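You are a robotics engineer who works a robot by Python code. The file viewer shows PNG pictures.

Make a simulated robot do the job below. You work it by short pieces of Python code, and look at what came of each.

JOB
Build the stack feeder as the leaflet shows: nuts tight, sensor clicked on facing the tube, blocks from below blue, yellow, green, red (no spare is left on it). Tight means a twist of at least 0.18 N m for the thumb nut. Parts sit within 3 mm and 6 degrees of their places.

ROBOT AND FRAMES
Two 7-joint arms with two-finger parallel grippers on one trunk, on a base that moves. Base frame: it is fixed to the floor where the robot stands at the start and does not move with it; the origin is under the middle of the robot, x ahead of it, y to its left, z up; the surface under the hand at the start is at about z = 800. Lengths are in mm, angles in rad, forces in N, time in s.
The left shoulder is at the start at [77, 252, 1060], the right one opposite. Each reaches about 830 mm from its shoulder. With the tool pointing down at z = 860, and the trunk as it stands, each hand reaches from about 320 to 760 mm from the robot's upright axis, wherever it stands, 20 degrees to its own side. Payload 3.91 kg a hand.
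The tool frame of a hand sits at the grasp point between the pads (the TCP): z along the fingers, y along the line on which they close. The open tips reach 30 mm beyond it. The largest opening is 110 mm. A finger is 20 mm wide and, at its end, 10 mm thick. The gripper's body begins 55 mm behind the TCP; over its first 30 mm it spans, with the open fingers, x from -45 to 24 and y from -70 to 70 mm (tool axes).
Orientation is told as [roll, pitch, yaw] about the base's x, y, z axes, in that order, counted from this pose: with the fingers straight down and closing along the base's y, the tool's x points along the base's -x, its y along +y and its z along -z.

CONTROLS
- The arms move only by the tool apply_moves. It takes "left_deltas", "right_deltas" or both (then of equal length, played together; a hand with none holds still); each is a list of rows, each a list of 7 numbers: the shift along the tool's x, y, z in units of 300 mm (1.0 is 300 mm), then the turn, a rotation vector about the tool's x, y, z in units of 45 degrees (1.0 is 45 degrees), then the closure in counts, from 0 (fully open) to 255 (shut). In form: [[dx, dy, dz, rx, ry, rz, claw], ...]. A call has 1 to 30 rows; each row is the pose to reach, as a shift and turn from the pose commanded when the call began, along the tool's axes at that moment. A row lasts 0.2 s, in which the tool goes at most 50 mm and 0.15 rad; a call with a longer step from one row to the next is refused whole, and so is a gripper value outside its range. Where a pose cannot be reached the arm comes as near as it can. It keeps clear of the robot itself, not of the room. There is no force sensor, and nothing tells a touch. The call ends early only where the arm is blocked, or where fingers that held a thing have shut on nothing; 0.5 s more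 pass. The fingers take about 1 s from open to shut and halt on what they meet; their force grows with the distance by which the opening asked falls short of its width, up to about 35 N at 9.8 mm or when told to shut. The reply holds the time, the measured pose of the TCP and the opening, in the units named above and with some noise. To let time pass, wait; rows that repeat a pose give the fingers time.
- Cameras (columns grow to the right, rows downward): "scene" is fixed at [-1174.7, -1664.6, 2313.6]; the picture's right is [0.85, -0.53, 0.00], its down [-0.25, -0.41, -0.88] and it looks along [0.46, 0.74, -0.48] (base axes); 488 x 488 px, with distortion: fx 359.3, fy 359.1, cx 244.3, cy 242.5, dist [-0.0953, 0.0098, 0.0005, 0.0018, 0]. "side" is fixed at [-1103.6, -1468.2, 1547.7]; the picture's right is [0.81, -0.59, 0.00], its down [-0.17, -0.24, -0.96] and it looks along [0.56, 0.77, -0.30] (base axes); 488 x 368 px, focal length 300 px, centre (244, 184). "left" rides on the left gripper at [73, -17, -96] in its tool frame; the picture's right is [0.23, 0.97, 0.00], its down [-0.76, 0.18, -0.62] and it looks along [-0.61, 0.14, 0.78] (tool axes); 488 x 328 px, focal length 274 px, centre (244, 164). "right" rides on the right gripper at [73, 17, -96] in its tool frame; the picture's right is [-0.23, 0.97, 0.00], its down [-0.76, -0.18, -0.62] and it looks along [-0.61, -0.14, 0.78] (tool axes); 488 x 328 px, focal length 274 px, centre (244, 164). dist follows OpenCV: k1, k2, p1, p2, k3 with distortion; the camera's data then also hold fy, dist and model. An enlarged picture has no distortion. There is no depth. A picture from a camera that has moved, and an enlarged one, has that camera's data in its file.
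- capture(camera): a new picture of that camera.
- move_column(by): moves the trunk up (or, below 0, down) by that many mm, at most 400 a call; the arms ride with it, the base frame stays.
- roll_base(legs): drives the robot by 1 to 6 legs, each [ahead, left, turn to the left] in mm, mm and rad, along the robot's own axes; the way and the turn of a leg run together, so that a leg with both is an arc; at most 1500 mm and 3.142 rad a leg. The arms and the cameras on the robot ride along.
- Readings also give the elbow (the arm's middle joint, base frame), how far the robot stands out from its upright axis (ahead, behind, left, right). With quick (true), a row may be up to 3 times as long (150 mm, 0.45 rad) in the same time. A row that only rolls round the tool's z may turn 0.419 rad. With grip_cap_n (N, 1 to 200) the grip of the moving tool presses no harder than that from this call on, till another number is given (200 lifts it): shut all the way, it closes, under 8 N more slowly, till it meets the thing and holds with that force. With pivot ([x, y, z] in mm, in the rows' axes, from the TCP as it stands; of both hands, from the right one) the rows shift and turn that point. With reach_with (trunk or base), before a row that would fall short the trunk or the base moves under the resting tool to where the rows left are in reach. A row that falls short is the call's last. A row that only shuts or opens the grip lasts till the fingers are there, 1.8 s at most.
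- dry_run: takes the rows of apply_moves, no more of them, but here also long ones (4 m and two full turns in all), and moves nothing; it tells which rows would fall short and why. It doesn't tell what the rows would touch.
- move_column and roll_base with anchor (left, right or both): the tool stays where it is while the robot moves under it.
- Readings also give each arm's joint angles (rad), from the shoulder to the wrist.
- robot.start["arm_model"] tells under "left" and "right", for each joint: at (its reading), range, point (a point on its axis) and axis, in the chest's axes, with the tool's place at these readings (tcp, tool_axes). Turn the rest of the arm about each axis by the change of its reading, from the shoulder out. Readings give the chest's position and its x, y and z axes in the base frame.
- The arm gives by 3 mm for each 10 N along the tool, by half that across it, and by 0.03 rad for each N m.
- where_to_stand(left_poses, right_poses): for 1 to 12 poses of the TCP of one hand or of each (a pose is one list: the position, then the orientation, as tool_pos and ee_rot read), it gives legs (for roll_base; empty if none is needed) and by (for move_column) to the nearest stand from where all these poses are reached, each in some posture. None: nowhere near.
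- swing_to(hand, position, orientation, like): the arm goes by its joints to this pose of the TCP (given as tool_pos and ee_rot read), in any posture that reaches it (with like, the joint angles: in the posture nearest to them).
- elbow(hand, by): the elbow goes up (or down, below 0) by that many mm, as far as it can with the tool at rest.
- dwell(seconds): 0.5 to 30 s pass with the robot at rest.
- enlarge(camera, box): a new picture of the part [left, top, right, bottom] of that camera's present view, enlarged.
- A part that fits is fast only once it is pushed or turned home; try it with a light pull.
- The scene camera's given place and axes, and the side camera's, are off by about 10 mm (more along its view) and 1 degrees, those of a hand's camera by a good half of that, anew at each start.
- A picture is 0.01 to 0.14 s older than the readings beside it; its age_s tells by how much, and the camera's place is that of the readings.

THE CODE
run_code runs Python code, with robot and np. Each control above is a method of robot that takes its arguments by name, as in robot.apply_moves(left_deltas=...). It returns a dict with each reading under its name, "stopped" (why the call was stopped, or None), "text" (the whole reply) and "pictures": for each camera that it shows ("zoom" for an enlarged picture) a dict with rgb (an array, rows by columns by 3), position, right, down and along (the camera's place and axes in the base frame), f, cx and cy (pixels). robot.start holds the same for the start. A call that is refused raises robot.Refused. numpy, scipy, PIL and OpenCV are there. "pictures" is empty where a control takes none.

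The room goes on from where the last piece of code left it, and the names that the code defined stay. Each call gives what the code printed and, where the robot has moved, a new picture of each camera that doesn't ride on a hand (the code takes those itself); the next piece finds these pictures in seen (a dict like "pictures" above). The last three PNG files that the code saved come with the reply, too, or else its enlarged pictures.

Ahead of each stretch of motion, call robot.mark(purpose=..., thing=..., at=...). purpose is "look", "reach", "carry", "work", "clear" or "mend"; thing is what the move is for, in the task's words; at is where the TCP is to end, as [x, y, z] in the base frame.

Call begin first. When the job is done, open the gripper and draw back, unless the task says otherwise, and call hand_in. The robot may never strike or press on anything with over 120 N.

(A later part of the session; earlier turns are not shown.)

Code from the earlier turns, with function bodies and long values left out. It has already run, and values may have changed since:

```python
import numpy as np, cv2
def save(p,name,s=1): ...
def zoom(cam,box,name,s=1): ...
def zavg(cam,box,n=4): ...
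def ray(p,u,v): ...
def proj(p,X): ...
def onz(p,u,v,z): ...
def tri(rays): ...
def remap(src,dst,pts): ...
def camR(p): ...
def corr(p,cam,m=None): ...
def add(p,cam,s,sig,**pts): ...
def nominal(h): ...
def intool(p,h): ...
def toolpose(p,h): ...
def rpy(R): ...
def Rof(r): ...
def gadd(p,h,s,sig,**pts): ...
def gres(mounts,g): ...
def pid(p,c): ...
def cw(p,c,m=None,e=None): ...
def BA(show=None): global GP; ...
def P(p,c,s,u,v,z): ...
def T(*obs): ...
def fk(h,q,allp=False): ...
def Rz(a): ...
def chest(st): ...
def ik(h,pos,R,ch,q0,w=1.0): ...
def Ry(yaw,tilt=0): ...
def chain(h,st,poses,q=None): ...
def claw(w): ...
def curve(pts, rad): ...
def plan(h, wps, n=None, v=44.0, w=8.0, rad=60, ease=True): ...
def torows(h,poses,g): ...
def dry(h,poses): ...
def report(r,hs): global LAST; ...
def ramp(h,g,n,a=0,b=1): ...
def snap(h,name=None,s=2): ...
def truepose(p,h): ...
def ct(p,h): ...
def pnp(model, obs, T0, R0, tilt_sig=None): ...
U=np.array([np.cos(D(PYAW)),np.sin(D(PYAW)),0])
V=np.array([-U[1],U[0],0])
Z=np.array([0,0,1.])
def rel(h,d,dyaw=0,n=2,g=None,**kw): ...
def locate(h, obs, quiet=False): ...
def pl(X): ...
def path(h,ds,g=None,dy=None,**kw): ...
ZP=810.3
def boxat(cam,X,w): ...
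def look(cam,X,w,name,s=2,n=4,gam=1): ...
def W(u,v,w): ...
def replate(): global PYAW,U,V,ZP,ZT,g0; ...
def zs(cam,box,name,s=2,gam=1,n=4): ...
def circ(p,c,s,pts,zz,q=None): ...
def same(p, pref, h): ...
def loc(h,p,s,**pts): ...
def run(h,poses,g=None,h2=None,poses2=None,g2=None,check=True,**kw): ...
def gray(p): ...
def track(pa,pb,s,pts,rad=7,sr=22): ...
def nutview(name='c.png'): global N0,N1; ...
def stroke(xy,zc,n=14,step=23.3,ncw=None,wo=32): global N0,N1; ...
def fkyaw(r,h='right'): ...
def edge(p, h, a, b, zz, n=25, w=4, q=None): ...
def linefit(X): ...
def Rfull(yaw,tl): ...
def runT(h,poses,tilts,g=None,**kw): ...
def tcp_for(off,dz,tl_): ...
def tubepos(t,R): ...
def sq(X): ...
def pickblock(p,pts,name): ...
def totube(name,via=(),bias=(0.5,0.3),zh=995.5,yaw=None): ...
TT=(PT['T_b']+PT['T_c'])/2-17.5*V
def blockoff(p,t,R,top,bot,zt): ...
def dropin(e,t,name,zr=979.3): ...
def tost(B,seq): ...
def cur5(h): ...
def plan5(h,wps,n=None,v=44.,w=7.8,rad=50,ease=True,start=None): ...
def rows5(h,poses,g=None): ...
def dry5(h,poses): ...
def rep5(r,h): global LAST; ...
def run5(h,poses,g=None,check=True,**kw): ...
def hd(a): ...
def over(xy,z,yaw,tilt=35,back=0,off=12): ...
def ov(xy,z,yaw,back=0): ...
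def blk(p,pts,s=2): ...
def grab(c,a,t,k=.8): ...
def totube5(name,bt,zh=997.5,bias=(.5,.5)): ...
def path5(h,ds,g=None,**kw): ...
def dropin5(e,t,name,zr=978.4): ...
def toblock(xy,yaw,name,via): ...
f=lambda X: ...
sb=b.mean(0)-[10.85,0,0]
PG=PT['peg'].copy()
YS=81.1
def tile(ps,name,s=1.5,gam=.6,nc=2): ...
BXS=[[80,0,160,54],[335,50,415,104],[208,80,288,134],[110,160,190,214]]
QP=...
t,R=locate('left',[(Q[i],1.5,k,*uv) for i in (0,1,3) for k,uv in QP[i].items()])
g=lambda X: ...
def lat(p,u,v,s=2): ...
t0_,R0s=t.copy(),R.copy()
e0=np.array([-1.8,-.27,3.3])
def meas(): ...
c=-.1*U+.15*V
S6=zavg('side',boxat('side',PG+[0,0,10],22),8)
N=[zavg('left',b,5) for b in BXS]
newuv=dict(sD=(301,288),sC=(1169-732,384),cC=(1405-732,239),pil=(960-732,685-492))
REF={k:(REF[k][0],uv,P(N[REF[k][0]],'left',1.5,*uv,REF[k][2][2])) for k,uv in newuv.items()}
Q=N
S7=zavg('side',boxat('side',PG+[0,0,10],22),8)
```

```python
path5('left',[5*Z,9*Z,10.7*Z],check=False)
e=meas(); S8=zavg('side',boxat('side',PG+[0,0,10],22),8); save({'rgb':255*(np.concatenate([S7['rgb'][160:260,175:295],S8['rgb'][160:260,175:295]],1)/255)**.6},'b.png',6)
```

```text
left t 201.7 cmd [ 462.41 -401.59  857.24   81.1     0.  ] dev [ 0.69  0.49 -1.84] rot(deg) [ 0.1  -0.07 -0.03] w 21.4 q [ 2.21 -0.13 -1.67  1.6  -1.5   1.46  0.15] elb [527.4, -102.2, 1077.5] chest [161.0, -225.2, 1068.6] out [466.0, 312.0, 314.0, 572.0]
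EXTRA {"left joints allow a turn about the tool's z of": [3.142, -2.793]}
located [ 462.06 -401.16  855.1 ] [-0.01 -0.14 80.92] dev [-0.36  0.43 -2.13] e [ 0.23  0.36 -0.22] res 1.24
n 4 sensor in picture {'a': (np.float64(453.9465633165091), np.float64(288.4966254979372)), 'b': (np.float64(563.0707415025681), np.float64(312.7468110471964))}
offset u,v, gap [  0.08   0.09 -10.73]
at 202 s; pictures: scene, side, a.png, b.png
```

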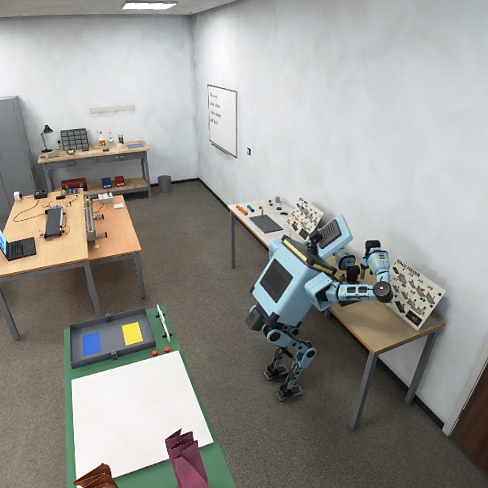

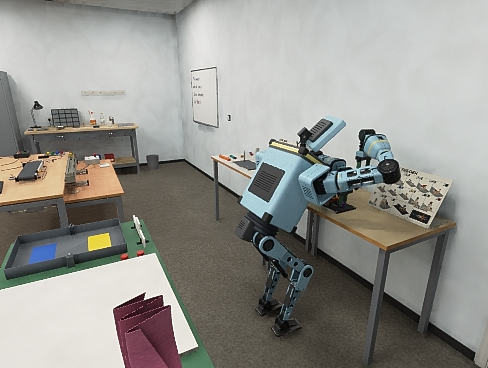

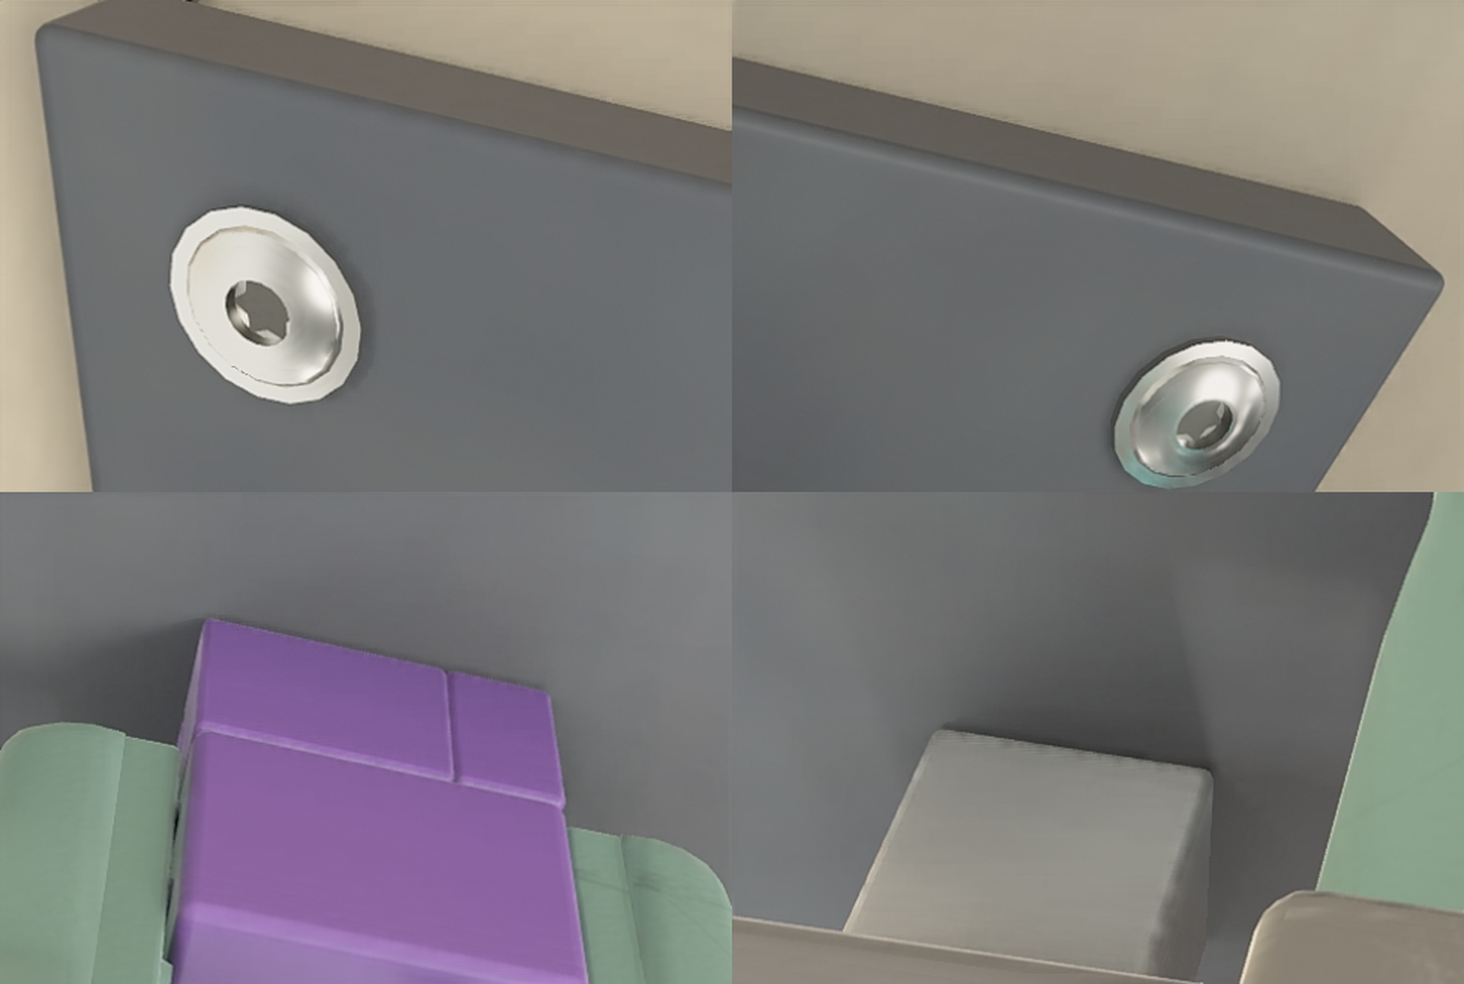

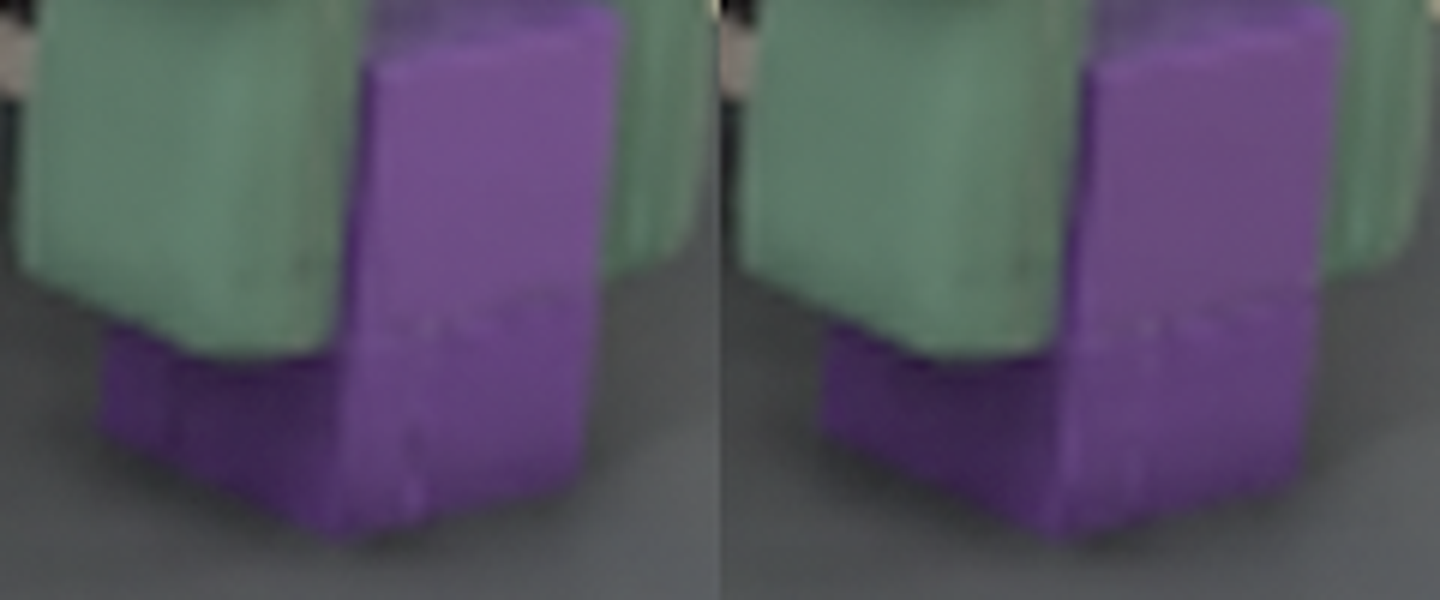

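```python
path5('left',[1.2*Z],check=False)
e=meas()
```

```text
left t 202.1 cmd [ 462.41 -401.59  858.44   81.1     0.  ] dev [ 0.69  0.49 -3.04] rot(deg) [ 0.1  -0.07 -0.03] w 21.4 q [ 2.21 -0.13 -1.67  1.6  -1.5   1.46  0.15] elb [525.6, -99.8, 1081.6] chest [161.1, -225.3, 1068.6] out [466.0, 312.0, 314.0, 572.0]
EXTRA {"left joints allow a turn about the tool's z of": [3.142, -2.793]}
located [ 462.09 -401.16  855.11] [ 0.02 -0.13 80.92] dev [-0.32  0.43 -3.33] e [ 0.21  0.82 -0.37] res 1.41
n 4 sensor in picture {'a': (np.float64(454.04494222812355), np.float64(288.51682610809803)), 'b': (np.float64(563.0587479602545), np.float64(312.7614710852504))}
offset u,v, gap [  0.08   0.09 -10.73]
at 202 s; pictures: scene, side, a.png
```

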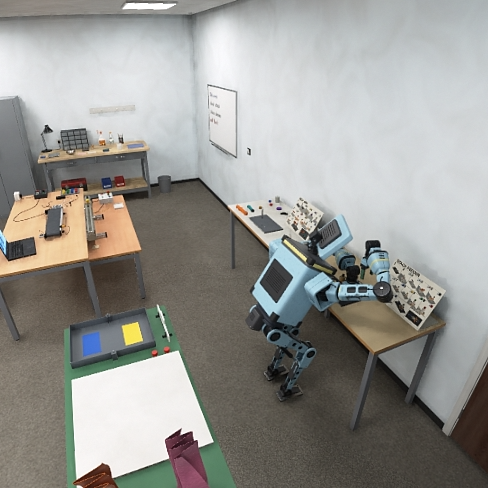

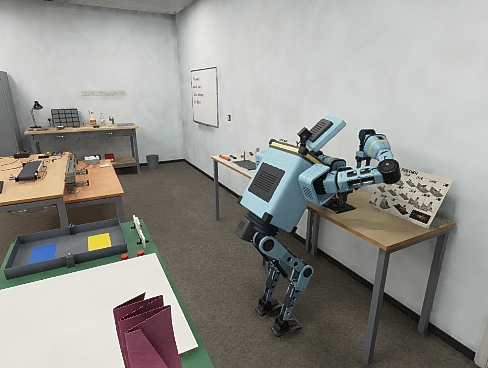

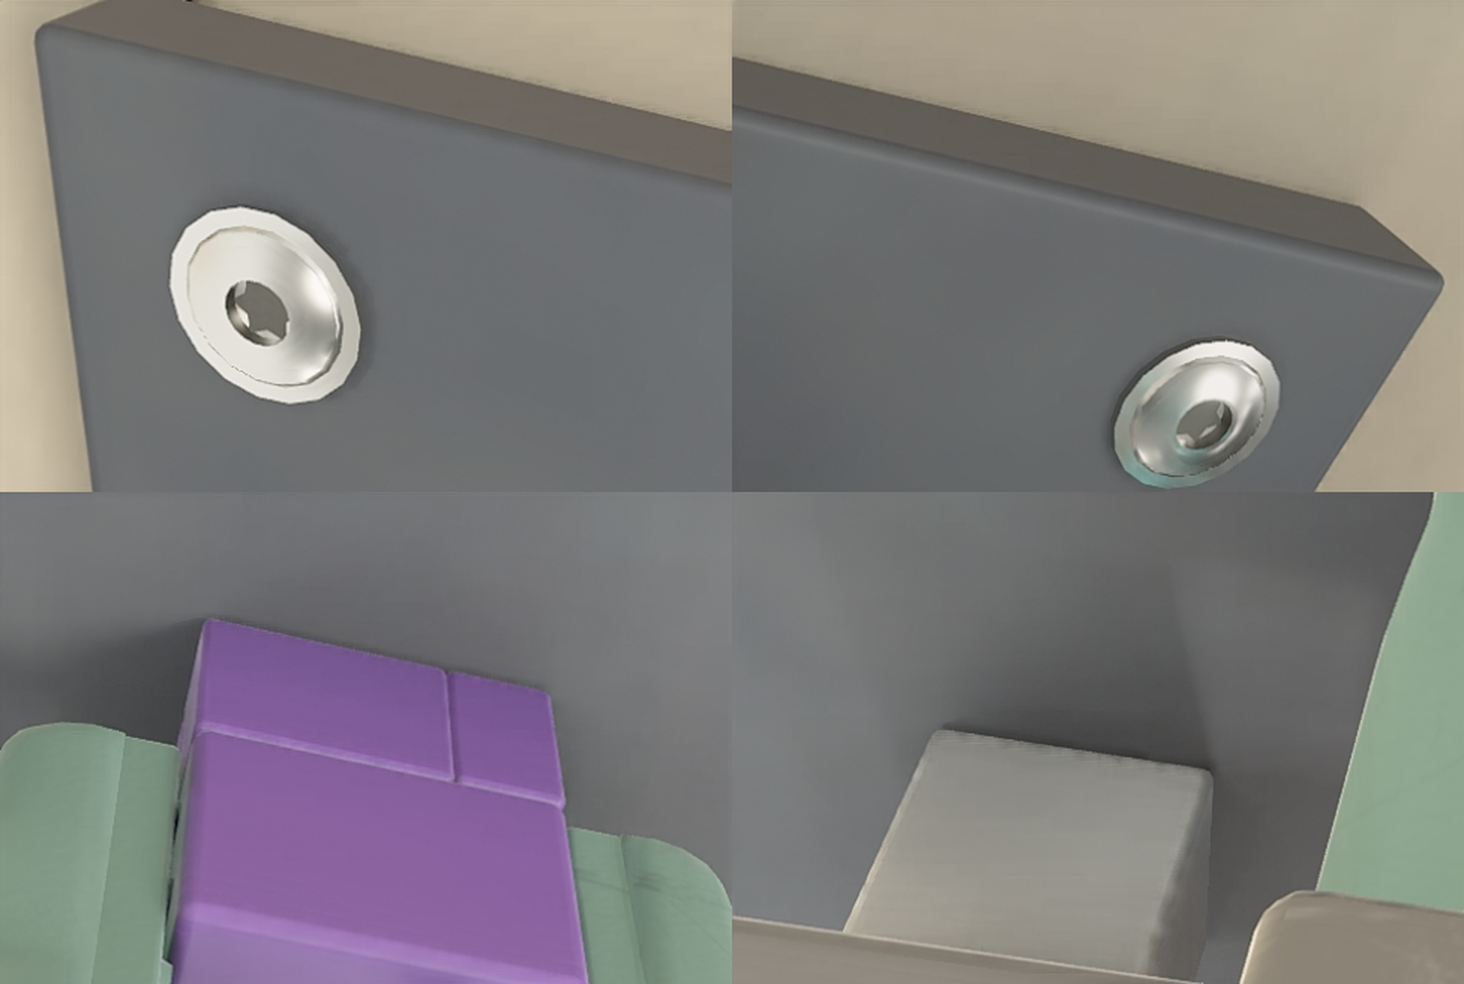

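```python
end=PG+8*U+170*V; end[2]=1020
robot.mark(purpose='clear',thing='sensor',at=[float(x) for x in end])
st=cur5('left')+[0,0,-3,0,0]
ps=plan5('left',[st+[0,-2,55,0,0],[*end,YS,0]],rad=25,start=st)
run5('left',np.r_[[st],[st],ps],np.r_[255,claw(44),np.linspace(claw(50),claw(90),len(ps))])
snap('left','a.png',2); R40=zs('right',[130,70,380,238],'b.png',3,.7); look('side',PG+[0,40,20],30,'c.png',2,8,.6);
```

```text
Traceback (most recent call last):
  File "code145", line 5, in <module>
    run5('left',np.r_[[st],[st],ps],np.r_[255,claw(44),np.linspace(claw(50),claw(90),len(ps))])
    ~~~~^^^^^^^^^^^^^^^^^^^^^^^^^^^^^^^^^^^^^^^^^^^^^^^^^^^^^^^^^^^^^^^^^^^^^^^^^^^^^^^^^^^^^^^
  File "code105", line 24, in run5
    if tx.strip()!='every row is in reach': raise RuntimeError(tx)
                                            ^^^^^^^^^^^^^^^^^^^^^^
RuntimeError: left hand would fall short: row 7, 8, 9 (row 7: the arm would meet the robot's body; short by 21.0 mm and 0.0 rad; no clear posture reaches the last pose from here; it does with the base 0.0 mm ahead and -100.0 to the left; it does with the tool turned by [-0.209, -0.157, 0.0] rad about the base axes; with reach_with the robot looks for a place from which the rows are in reach)
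at 202 s; pictures: scene, side
```

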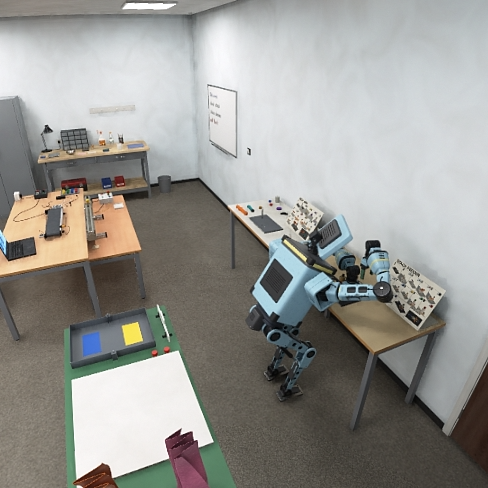

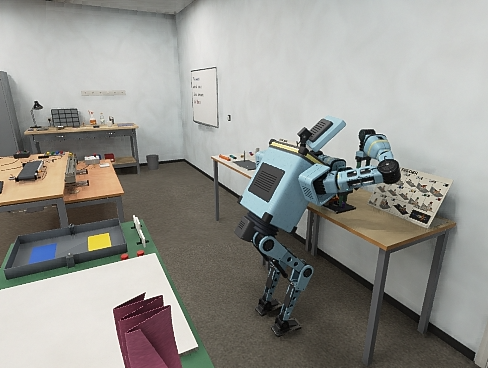

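```python
c1=PG+4*U+140*V; end=PG-45*U+185*V; end[2]=975
robot.mark(purpose='clear',thing='sensor',at=[float(x) for x in end])
ps=plan5('left',[st+[0,-2,52,0,0],[*c1[:2],935,YS,0],[*end,YS,0]],rad=25,start=st)
print(np.array([pl(p[:3])-pl(TT) for p in ps]))
run5('left',np.r_[[st],[st],ps],np.r_[255,claw(44),np.linspace(claw(50),claw(90),len(ps))])
snap('left','a.png',2); R40=zs('right',[130,70,380,238],'b.png',3,.7); look('side',PG+[0,40,20],30,'c.png',2,8,.6);
```

```text
[[ 85.2    0.56 -67.91]
 [ 86.62  21.   -33.86]
 [ 87.22  63.67 -25.2 ]
 [ 87.81 106.38 -16.74]
 [ 79.69 146.04  -3.45]
 [ 53.02 172.28  18.68]
 [ 39.28 184.9   29.9 ]]
left t 204.5 cmd [ 651.64 -385.52  975.     81.1     0.  ] dev [ 0.26 -1.08  0.5 ] rot(deg) [-0.07 -0.1  -0.08] w 90.3 q [ 2.34 -0.17 -1.55  0.88 -1.41  1.69 -0.52] elb [516.4, -110.5, 1121.7] chest [161.0, -225.5, 1068.7] out [630.0, 312.0, 315.0, 573.0]
EXTRA {"left joints allow a turn about the tool's z of": [2.443, -3.491]}
left cam-dev [-0.49  0.49  0.27] [-0.17 -0.05 -0.05]
at 205 s; pictures: scene, side, a.png, b.png, c.png
```

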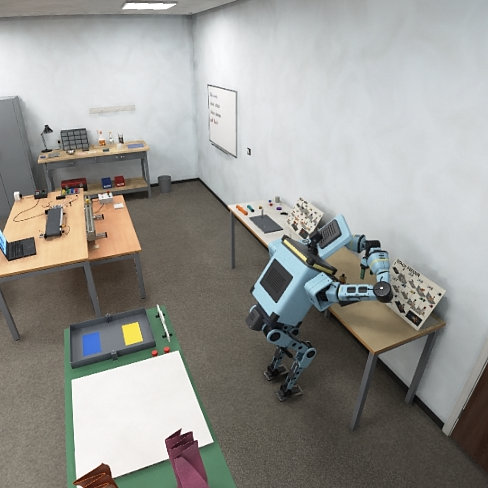

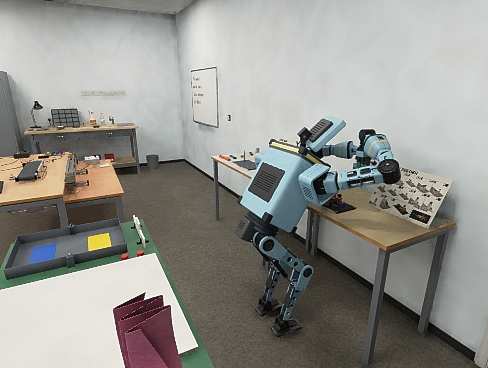

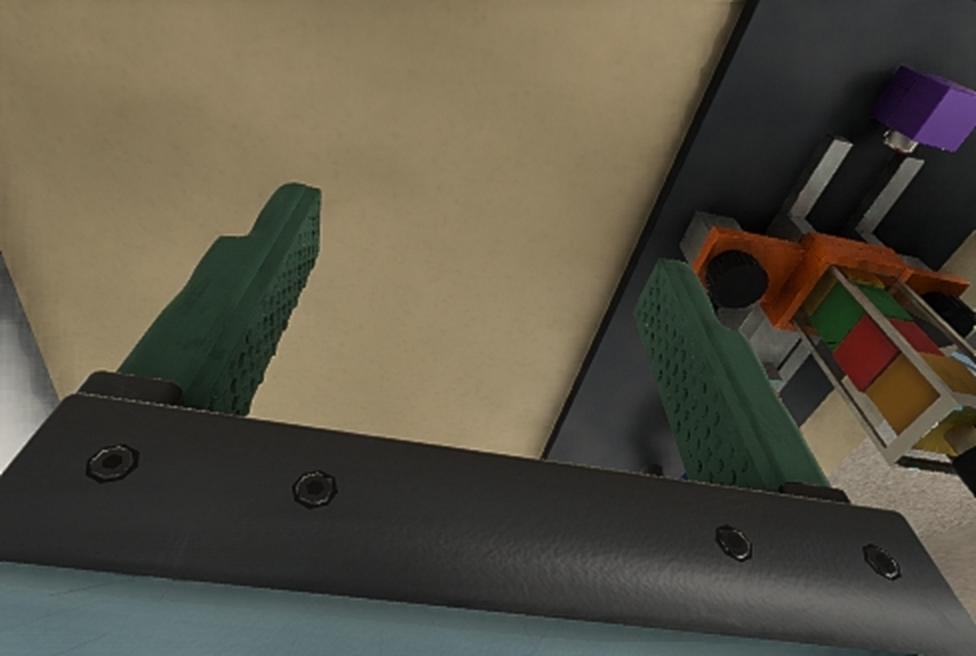

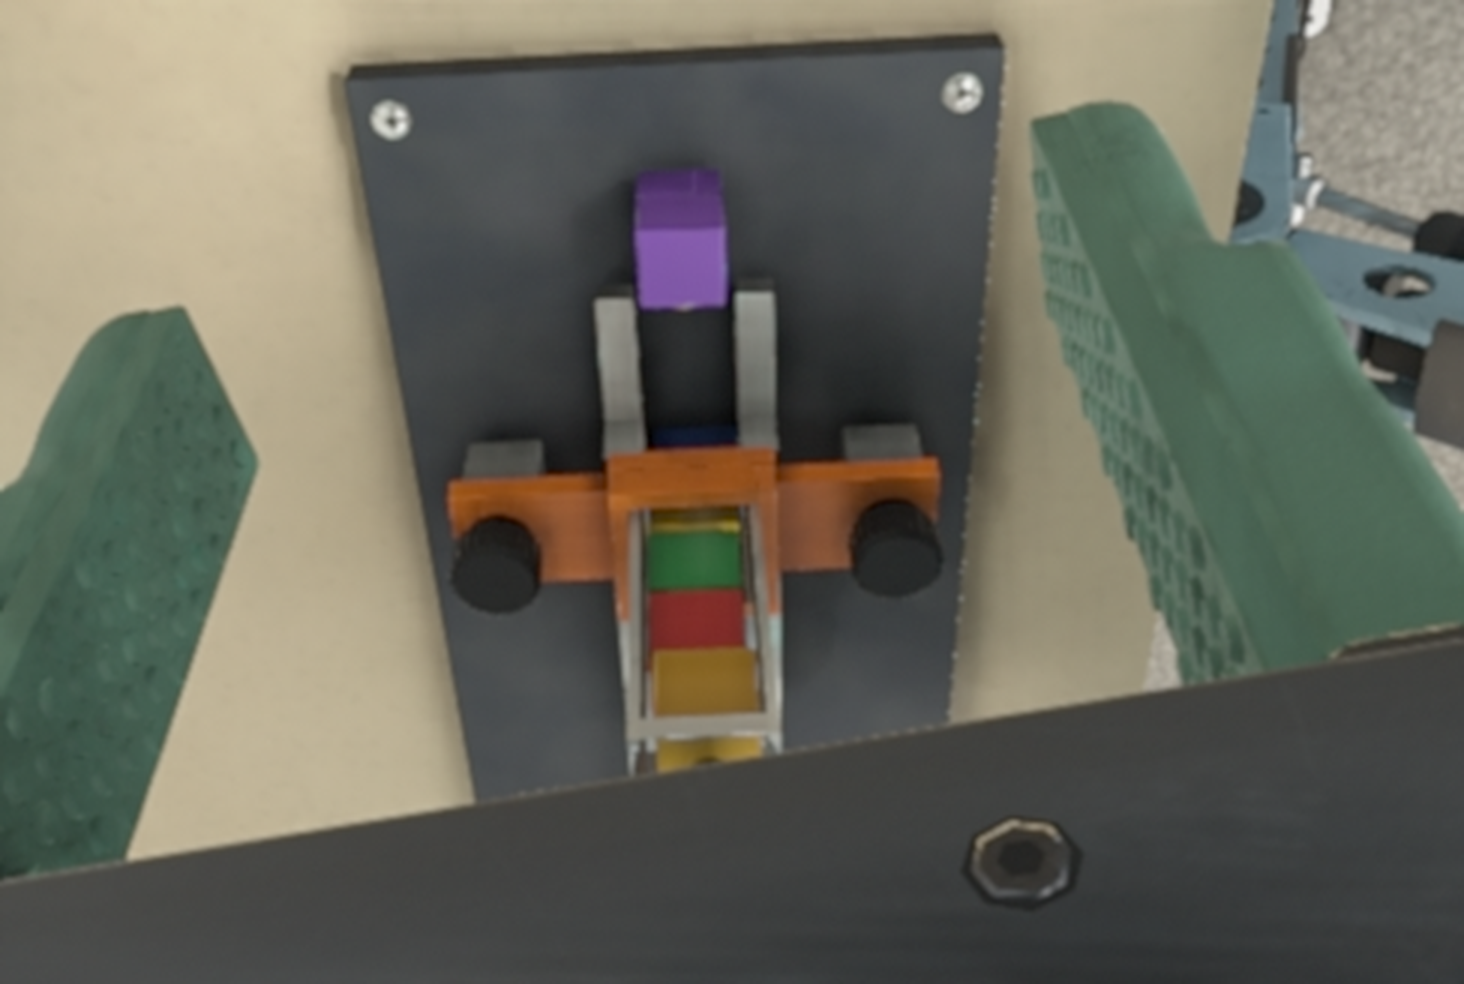

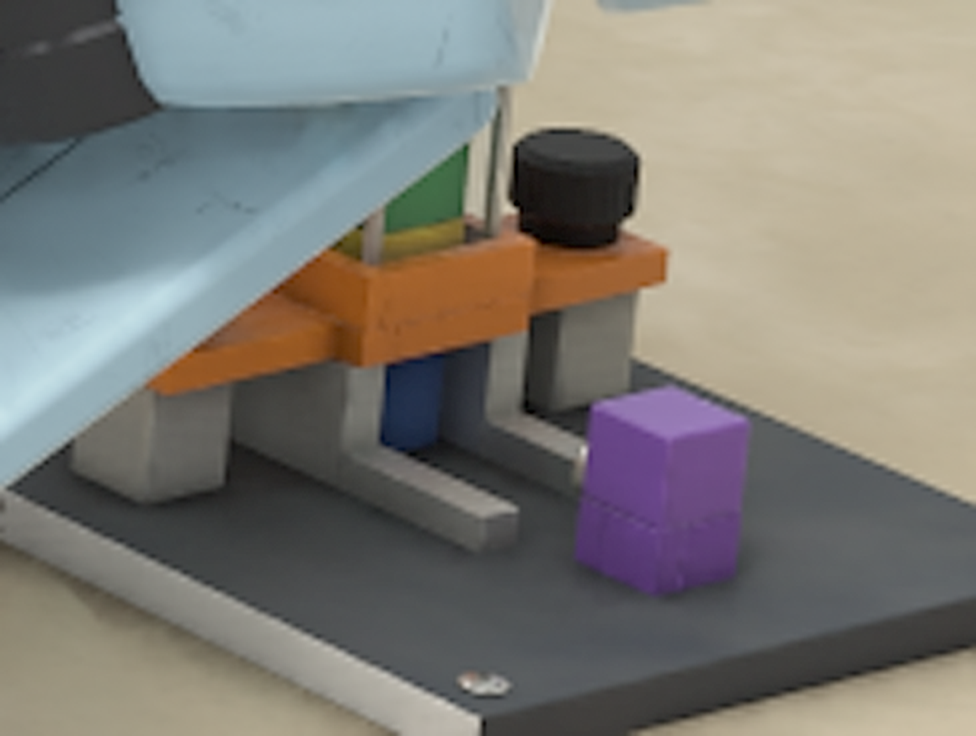

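```python
zs('side',[368,158,460,228],'a.png',3,.8,6); look('scene',[490,-280,900],60,'b.png',2,6,.7); zs('left',[320,20,488,260],'c.png',3,.6,6);
```

```text
at 205 s; pictures: a.png, b.png, c.png
```

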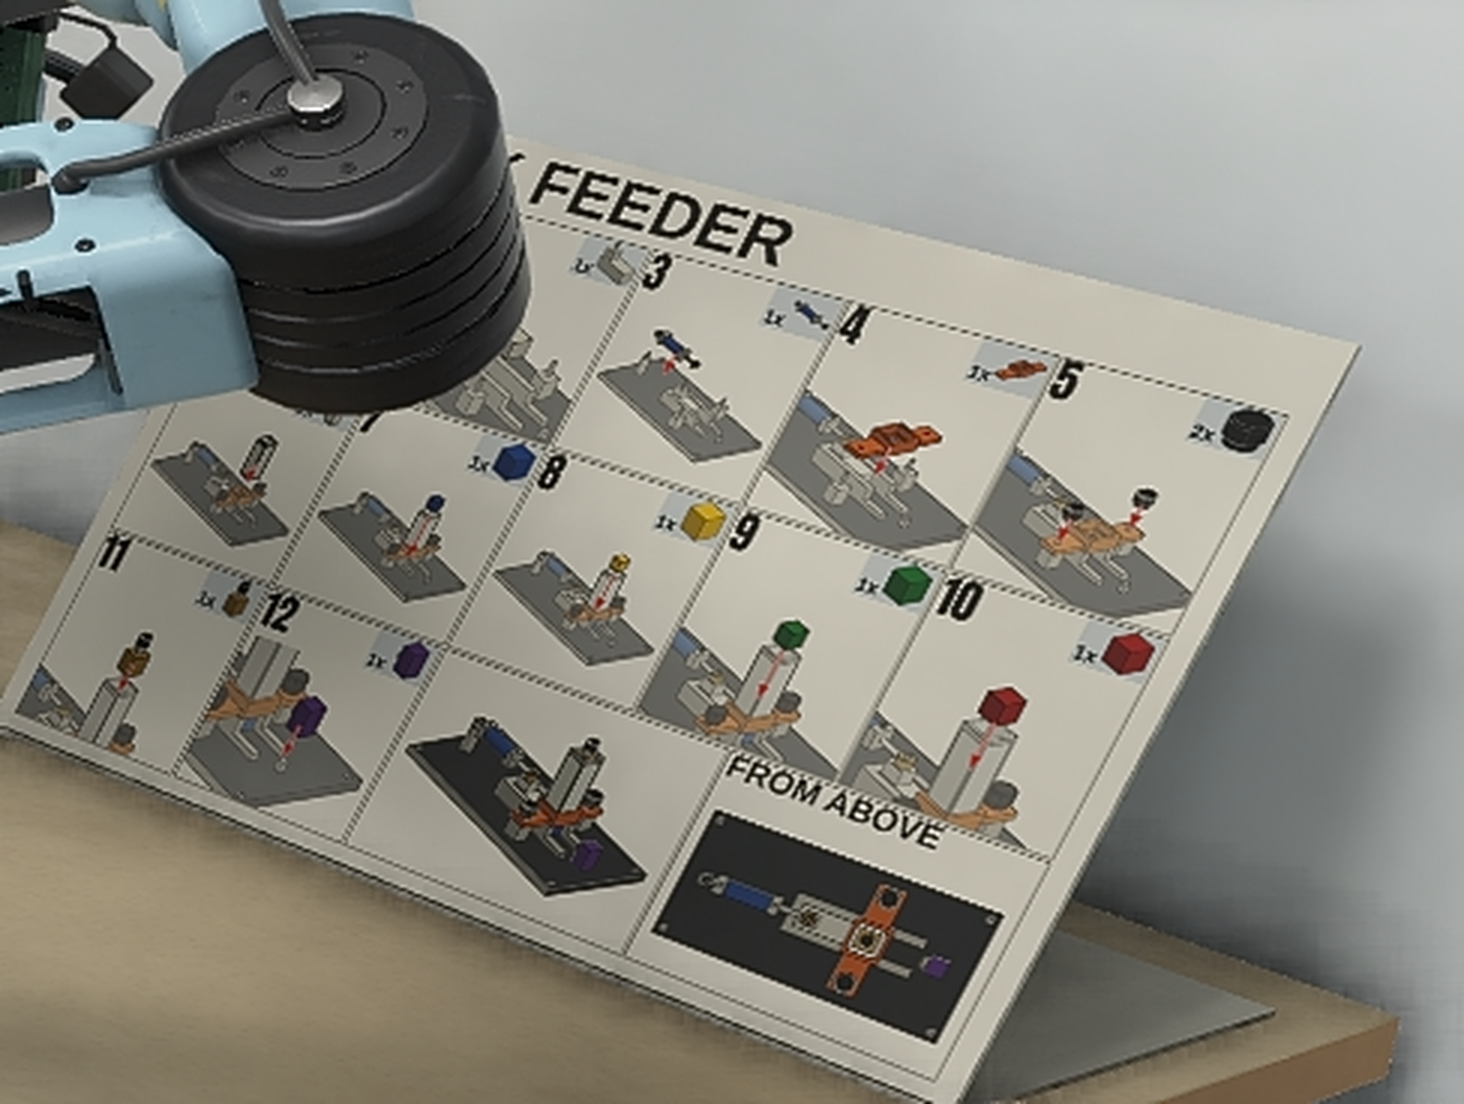

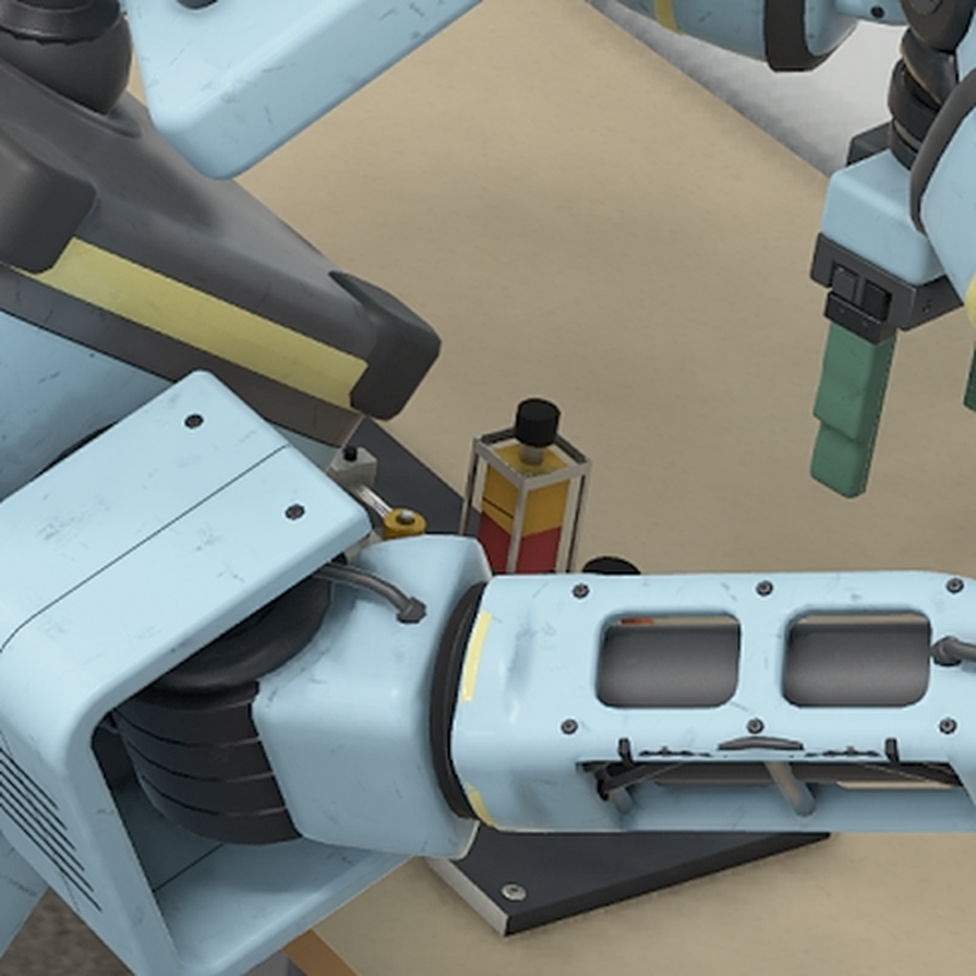

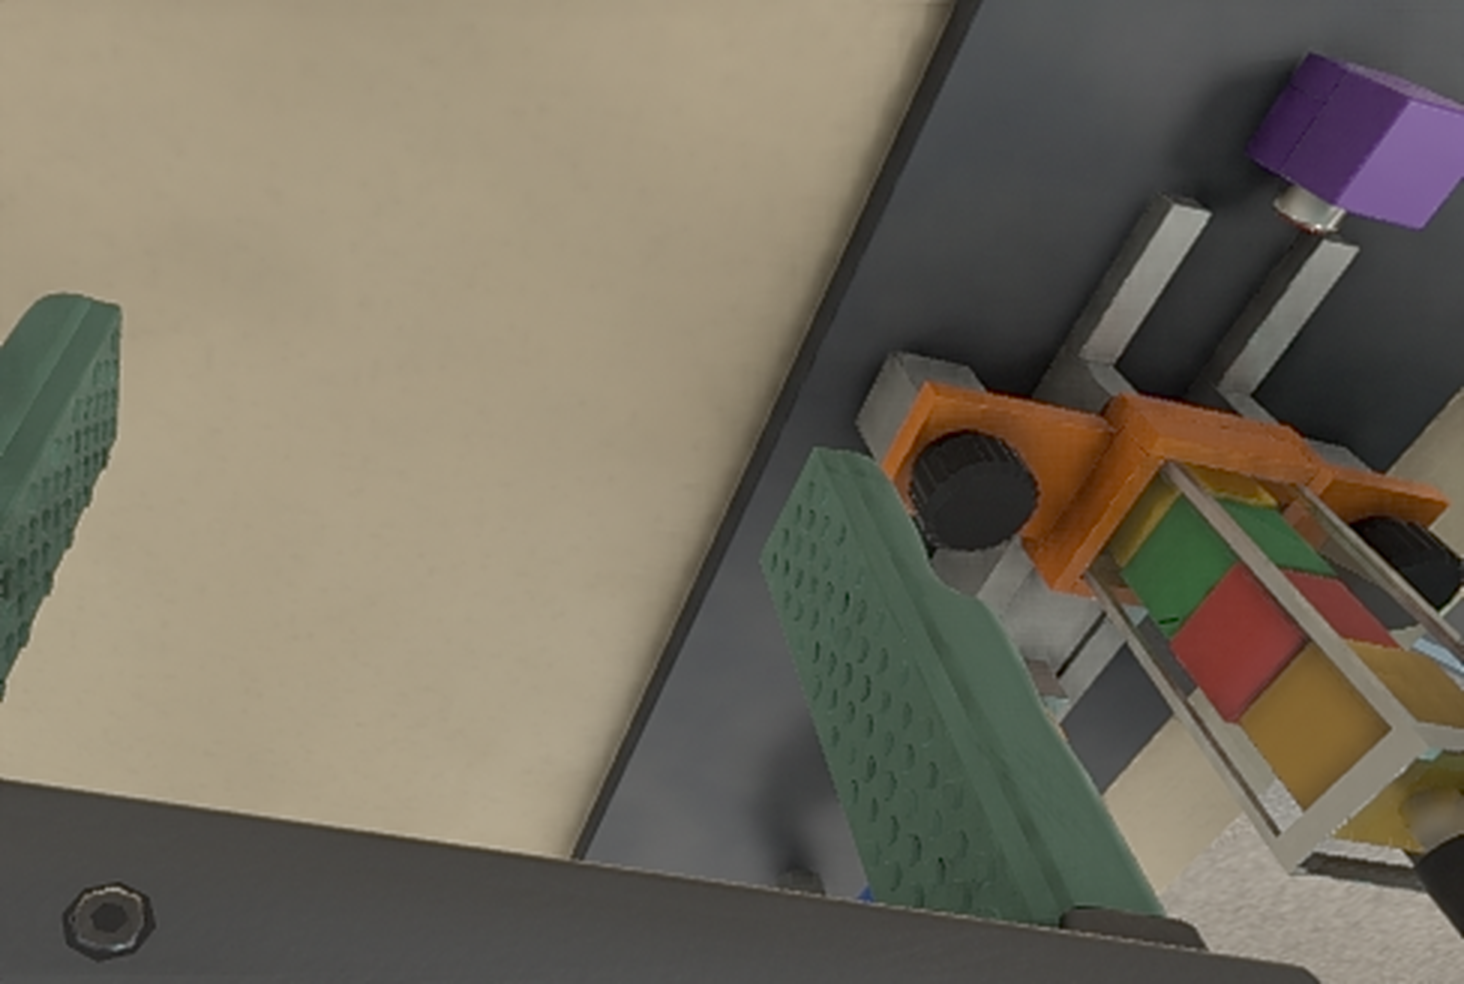

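Request:
hand_in()

```text
Handed in.
```

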